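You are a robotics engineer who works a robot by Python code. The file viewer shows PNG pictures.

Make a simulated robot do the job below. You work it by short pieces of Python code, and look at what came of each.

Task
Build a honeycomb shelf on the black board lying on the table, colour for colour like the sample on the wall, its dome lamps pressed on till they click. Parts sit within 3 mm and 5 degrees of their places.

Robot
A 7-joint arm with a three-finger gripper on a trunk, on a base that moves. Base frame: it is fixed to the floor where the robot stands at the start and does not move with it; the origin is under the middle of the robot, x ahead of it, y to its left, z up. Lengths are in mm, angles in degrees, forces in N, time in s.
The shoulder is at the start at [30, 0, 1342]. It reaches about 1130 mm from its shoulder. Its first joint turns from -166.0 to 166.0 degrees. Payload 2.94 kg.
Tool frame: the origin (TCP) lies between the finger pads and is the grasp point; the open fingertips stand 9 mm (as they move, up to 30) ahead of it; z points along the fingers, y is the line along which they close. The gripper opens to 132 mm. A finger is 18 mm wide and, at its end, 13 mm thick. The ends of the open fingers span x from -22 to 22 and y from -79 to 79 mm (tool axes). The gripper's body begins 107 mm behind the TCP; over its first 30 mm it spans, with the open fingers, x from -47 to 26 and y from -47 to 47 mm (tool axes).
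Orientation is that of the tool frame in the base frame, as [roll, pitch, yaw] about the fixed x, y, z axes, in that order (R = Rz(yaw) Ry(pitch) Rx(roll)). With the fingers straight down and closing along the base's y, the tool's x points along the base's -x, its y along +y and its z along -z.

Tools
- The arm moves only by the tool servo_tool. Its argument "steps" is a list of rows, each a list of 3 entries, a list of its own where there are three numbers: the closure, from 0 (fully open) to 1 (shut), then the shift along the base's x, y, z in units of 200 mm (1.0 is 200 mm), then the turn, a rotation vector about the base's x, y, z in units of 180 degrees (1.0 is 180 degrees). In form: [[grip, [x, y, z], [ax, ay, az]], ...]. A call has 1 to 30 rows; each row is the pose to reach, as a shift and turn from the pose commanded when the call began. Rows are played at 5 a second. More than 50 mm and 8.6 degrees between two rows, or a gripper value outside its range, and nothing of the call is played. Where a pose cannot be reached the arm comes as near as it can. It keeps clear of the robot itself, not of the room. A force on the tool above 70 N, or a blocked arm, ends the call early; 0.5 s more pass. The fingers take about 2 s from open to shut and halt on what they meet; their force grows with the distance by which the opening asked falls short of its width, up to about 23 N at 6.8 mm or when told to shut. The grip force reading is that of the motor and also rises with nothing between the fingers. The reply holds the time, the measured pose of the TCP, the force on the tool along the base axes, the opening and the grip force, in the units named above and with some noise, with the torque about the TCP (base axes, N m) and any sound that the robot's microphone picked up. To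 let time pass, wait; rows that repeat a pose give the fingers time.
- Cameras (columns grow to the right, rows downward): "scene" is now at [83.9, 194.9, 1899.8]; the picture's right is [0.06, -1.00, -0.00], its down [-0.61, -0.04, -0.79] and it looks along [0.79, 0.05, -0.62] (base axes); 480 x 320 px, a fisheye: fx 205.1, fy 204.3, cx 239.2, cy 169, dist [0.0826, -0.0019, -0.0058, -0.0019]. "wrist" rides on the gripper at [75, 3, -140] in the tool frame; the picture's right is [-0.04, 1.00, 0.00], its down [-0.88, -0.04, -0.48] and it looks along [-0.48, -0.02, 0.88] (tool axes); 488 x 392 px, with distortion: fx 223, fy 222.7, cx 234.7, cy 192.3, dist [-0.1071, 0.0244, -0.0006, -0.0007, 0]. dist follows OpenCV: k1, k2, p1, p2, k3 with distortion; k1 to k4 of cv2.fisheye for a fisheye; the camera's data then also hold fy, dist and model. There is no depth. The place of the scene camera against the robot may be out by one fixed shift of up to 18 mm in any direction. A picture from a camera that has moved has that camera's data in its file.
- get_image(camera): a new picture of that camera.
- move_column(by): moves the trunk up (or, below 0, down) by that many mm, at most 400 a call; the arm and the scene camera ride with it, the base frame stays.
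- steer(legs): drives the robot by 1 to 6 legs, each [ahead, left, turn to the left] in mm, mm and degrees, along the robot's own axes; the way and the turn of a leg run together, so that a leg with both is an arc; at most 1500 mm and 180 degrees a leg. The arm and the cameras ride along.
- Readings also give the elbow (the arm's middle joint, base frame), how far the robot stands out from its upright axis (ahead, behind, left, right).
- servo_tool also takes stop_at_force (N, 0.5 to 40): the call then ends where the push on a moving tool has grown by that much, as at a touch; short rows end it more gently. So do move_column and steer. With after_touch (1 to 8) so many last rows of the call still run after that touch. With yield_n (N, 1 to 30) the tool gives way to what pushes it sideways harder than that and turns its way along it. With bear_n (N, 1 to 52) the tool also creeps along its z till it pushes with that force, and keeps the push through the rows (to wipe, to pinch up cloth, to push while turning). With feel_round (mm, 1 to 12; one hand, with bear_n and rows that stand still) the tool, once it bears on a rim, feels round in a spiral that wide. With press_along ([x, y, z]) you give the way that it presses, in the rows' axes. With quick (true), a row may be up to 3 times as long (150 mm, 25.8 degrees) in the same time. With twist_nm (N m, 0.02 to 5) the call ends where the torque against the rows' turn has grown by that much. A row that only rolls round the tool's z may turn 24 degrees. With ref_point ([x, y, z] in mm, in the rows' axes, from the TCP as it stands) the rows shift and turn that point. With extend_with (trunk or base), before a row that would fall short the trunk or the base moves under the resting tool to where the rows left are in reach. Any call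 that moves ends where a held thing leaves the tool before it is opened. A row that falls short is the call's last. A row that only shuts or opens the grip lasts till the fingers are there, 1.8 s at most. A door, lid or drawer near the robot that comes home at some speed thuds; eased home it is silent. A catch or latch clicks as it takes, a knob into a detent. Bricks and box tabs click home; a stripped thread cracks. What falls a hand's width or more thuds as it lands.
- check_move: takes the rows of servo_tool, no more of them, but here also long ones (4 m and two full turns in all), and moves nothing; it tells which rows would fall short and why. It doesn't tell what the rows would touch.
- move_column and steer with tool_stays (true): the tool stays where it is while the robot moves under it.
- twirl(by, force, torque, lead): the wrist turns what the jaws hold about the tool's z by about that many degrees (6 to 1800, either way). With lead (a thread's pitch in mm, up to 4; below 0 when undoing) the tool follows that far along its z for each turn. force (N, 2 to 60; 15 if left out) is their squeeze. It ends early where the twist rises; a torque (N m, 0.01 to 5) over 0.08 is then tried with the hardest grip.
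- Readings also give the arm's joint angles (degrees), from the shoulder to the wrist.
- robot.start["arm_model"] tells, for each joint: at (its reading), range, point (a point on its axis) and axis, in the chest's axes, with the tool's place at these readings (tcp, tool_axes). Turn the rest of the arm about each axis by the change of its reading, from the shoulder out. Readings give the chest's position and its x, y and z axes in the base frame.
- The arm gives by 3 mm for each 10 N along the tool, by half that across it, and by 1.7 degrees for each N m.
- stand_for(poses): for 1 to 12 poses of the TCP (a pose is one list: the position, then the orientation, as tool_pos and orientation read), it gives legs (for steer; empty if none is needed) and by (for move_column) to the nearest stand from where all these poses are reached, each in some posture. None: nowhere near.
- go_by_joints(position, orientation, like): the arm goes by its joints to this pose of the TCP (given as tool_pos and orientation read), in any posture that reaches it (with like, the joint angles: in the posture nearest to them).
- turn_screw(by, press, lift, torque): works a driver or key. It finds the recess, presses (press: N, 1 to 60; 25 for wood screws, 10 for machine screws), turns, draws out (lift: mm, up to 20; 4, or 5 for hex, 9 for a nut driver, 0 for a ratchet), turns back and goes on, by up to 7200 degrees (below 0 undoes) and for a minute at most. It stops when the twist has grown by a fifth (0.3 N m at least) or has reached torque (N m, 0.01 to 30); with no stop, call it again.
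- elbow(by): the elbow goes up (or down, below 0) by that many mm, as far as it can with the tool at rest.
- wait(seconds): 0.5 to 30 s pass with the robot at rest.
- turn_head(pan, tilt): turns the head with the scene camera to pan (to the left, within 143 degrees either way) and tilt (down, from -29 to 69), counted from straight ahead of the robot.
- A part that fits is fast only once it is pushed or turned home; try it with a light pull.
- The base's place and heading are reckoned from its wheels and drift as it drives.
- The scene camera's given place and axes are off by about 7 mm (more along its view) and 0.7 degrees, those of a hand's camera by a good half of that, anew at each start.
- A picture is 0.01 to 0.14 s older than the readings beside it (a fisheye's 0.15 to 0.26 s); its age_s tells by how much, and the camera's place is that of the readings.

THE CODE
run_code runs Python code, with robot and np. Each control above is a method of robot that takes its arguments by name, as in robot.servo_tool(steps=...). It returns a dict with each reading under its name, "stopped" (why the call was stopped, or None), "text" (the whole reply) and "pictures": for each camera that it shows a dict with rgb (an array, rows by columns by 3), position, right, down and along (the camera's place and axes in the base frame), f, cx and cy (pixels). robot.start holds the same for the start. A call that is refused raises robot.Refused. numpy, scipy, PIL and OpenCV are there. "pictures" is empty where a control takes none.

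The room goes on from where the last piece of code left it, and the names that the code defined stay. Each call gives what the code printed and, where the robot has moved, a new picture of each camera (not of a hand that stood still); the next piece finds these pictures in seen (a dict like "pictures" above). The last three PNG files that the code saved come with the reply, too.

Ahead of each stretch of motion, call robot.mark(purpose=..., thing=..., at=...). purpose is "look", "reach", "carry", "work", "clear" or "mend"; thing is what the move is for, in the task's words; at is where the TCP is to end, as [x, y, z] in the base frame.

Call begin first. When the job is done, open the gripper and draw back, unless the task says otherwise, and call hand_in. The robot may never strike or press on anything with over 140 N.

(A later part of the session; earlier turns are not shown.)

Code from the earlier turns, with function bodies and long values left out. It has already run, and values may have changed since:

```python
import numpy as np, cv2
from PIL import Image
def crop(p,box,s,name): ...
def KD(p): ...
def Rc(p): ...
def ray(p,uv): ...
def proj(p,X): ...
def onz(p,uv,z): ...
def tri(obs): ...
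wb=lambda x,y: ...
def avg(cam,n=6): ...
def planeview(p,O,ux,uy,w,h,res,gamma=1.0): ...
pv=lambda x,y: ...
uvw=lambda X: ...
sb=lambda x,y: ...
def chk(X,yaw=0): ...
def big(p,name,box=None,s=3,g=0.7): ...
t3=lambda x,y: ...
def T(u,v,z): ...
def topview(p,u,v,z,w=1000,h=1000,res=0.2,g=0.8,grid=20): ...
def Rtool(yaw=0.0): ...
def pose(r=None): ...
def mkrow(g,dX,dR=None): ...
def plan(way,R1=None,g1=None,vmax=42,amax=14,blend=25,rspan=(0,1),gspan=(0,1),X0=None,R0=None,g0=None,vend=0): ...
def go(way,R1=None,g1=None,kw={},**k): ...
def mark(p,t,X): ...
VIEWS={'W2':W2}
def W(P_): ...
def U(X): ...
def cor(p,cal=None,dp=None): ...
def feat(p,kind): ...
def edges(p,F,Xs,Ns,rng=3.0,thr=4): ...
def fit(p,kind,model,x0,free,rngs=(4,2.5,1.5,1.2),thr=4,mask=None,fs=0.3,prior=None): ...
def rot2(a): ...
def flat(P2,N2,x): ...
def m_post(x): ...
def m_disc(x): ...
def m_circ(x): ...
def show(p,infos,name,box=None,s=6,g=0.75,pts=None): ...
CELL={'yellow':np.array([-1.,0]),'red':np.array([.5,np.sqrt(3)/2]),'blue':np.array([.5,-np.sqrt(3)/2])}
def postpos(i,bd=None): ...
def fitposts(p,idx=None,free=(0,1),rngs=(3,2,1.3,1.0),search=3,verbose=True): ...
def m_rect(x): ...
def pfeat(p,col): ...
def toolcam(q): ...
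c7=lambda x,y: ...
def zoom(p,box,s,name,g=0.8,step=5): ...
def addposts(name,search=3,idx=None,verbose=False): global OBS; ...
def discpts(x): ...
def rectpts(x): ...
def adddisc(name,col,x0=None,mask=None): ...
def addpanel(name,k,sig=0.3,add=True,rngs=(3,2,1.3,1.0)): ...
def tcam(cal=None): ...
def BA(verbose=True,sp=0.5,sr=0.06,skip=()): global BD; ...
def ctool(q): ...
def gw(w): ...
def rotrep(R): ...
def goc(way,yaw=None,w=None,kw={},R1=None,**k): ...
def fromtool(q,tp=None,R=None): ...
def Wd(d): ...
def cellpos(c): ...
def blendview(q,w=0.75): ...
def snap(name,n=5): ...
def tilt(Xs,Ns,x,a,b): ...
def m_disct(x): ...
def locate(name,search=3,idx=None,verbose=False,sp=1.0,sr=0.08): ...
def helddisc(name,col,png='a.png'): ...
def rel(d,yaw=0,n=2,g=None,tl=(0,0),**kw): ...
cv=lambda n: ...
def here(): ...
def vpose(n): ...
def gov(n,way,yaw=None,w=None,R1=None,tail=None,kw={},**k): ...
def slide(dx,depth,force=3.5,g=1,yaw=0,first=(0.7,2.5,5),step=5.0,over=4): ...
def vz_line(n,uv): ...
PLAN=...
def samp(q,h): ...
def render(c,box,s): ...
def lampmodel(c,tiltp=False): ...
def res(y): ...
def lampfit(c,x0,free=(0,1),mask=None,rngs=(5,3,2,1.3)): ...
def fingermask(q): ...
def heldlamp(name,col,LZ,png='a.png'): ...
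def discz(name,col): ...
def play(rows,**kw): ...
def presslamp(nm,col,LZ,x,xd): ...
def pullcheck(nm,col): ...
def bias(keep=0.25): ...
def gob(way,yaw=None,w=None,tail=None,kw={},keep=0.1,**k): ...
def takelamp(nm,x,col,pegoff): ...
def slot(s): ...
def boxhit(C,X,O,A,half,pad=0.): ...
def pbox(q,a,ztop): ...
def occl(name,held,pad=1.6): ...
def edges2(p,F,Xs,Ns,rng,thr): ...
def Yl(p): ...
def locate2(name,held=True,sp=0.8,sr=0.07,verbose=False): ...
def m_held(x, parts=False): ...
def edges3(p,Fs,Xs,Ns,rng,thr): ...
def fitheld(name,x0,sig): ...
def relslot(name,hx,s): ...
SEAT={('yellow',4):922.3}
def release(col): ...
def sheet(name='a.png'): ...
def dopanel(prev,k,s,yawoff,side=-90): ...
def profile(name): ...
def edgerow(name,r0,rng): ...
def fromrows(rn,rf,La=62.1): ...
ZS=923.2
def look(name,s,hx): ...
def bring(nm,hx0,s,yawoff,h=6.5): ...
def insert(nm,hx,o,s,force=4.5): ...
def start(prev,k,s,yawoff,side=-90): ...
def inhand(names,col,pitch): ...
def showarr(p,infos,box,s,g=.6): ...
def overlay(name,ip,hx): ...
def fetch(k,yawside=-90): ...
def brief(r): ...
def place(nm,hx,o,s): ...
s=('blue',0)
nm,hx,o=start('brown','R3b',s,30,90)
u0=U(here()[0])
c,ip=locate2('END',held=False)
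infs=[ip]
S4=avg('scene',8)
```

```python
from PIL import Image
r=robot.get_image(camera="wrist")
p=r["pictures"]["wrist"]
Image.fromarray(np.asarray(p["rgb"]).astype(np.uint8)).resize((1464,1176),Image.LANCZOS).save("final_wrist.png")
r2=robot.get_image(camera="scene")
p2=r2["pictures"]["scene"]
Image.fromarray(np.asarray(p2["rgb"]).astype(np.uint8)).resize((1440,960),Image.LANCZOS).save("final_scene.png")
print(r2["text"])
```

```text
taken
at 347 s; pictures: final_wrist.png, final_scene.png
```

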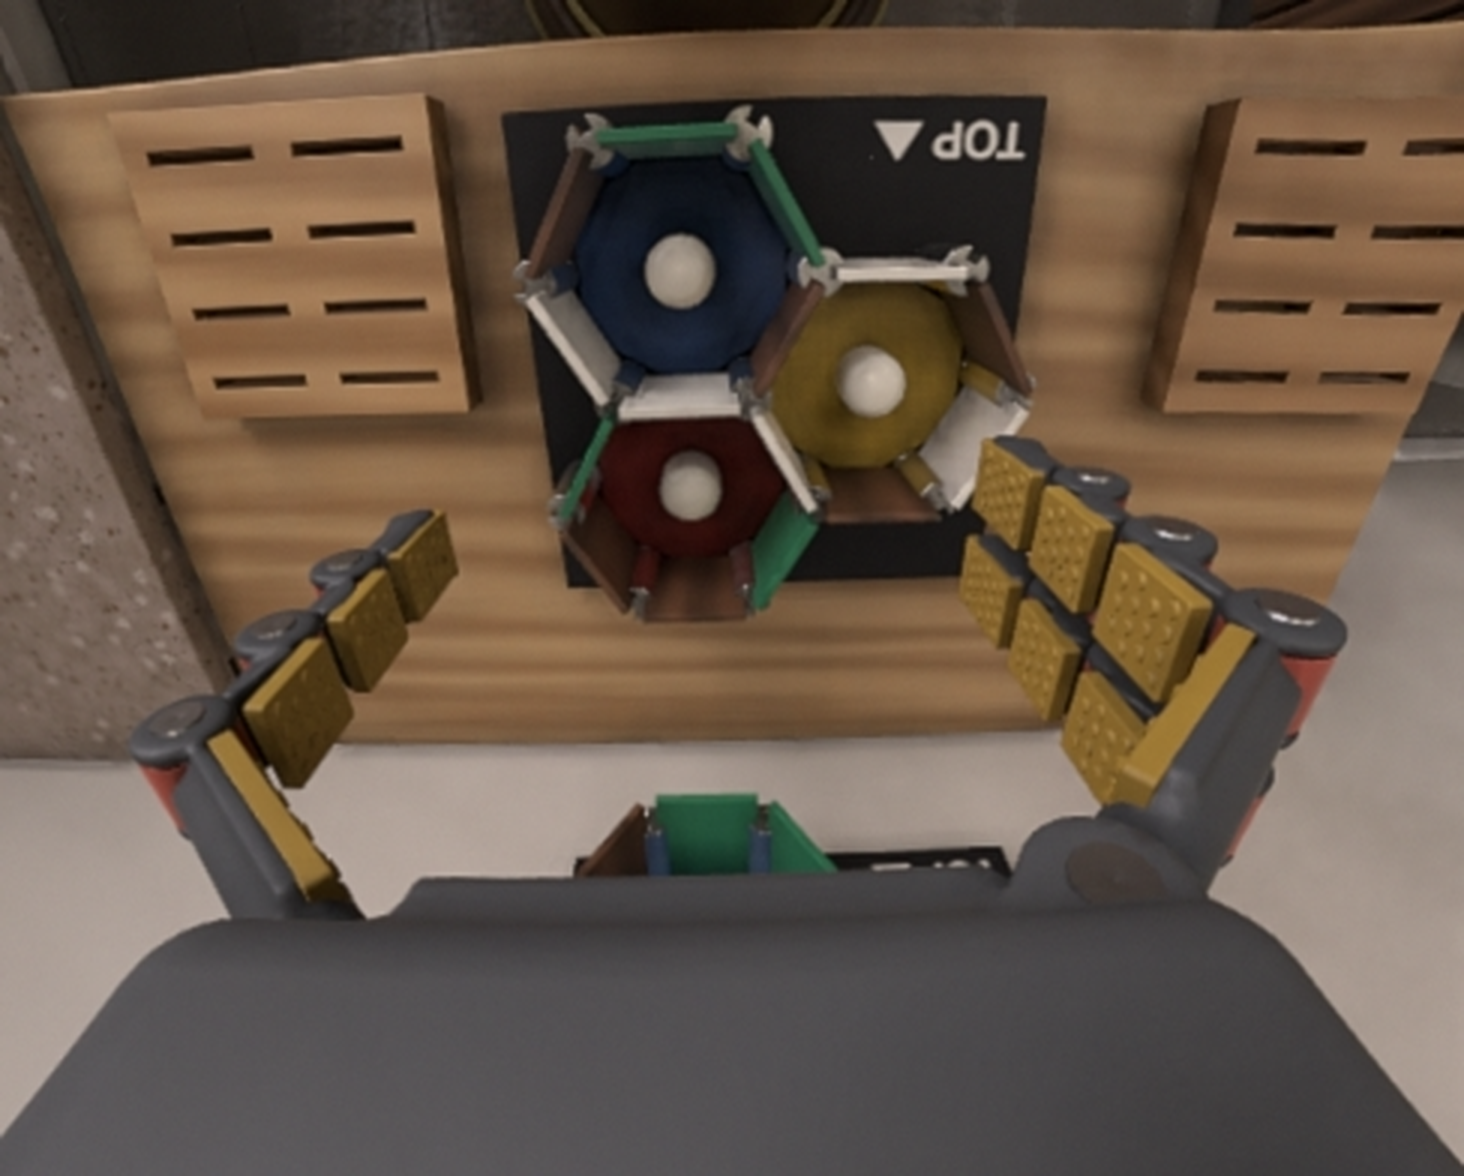

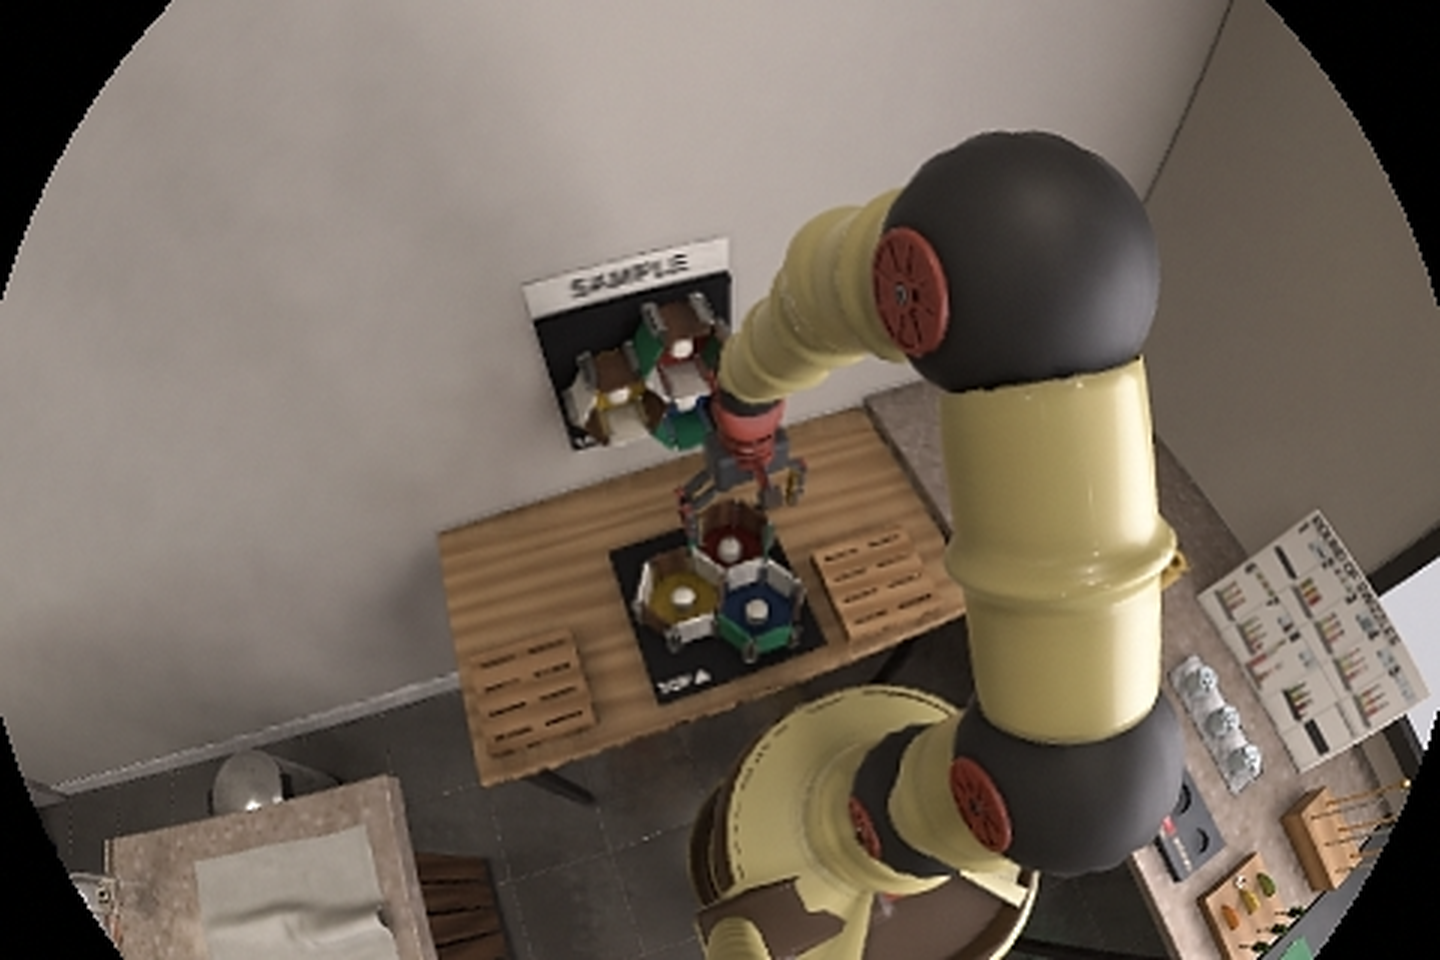

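Request:
hand_in()

```text
Handed in.
```

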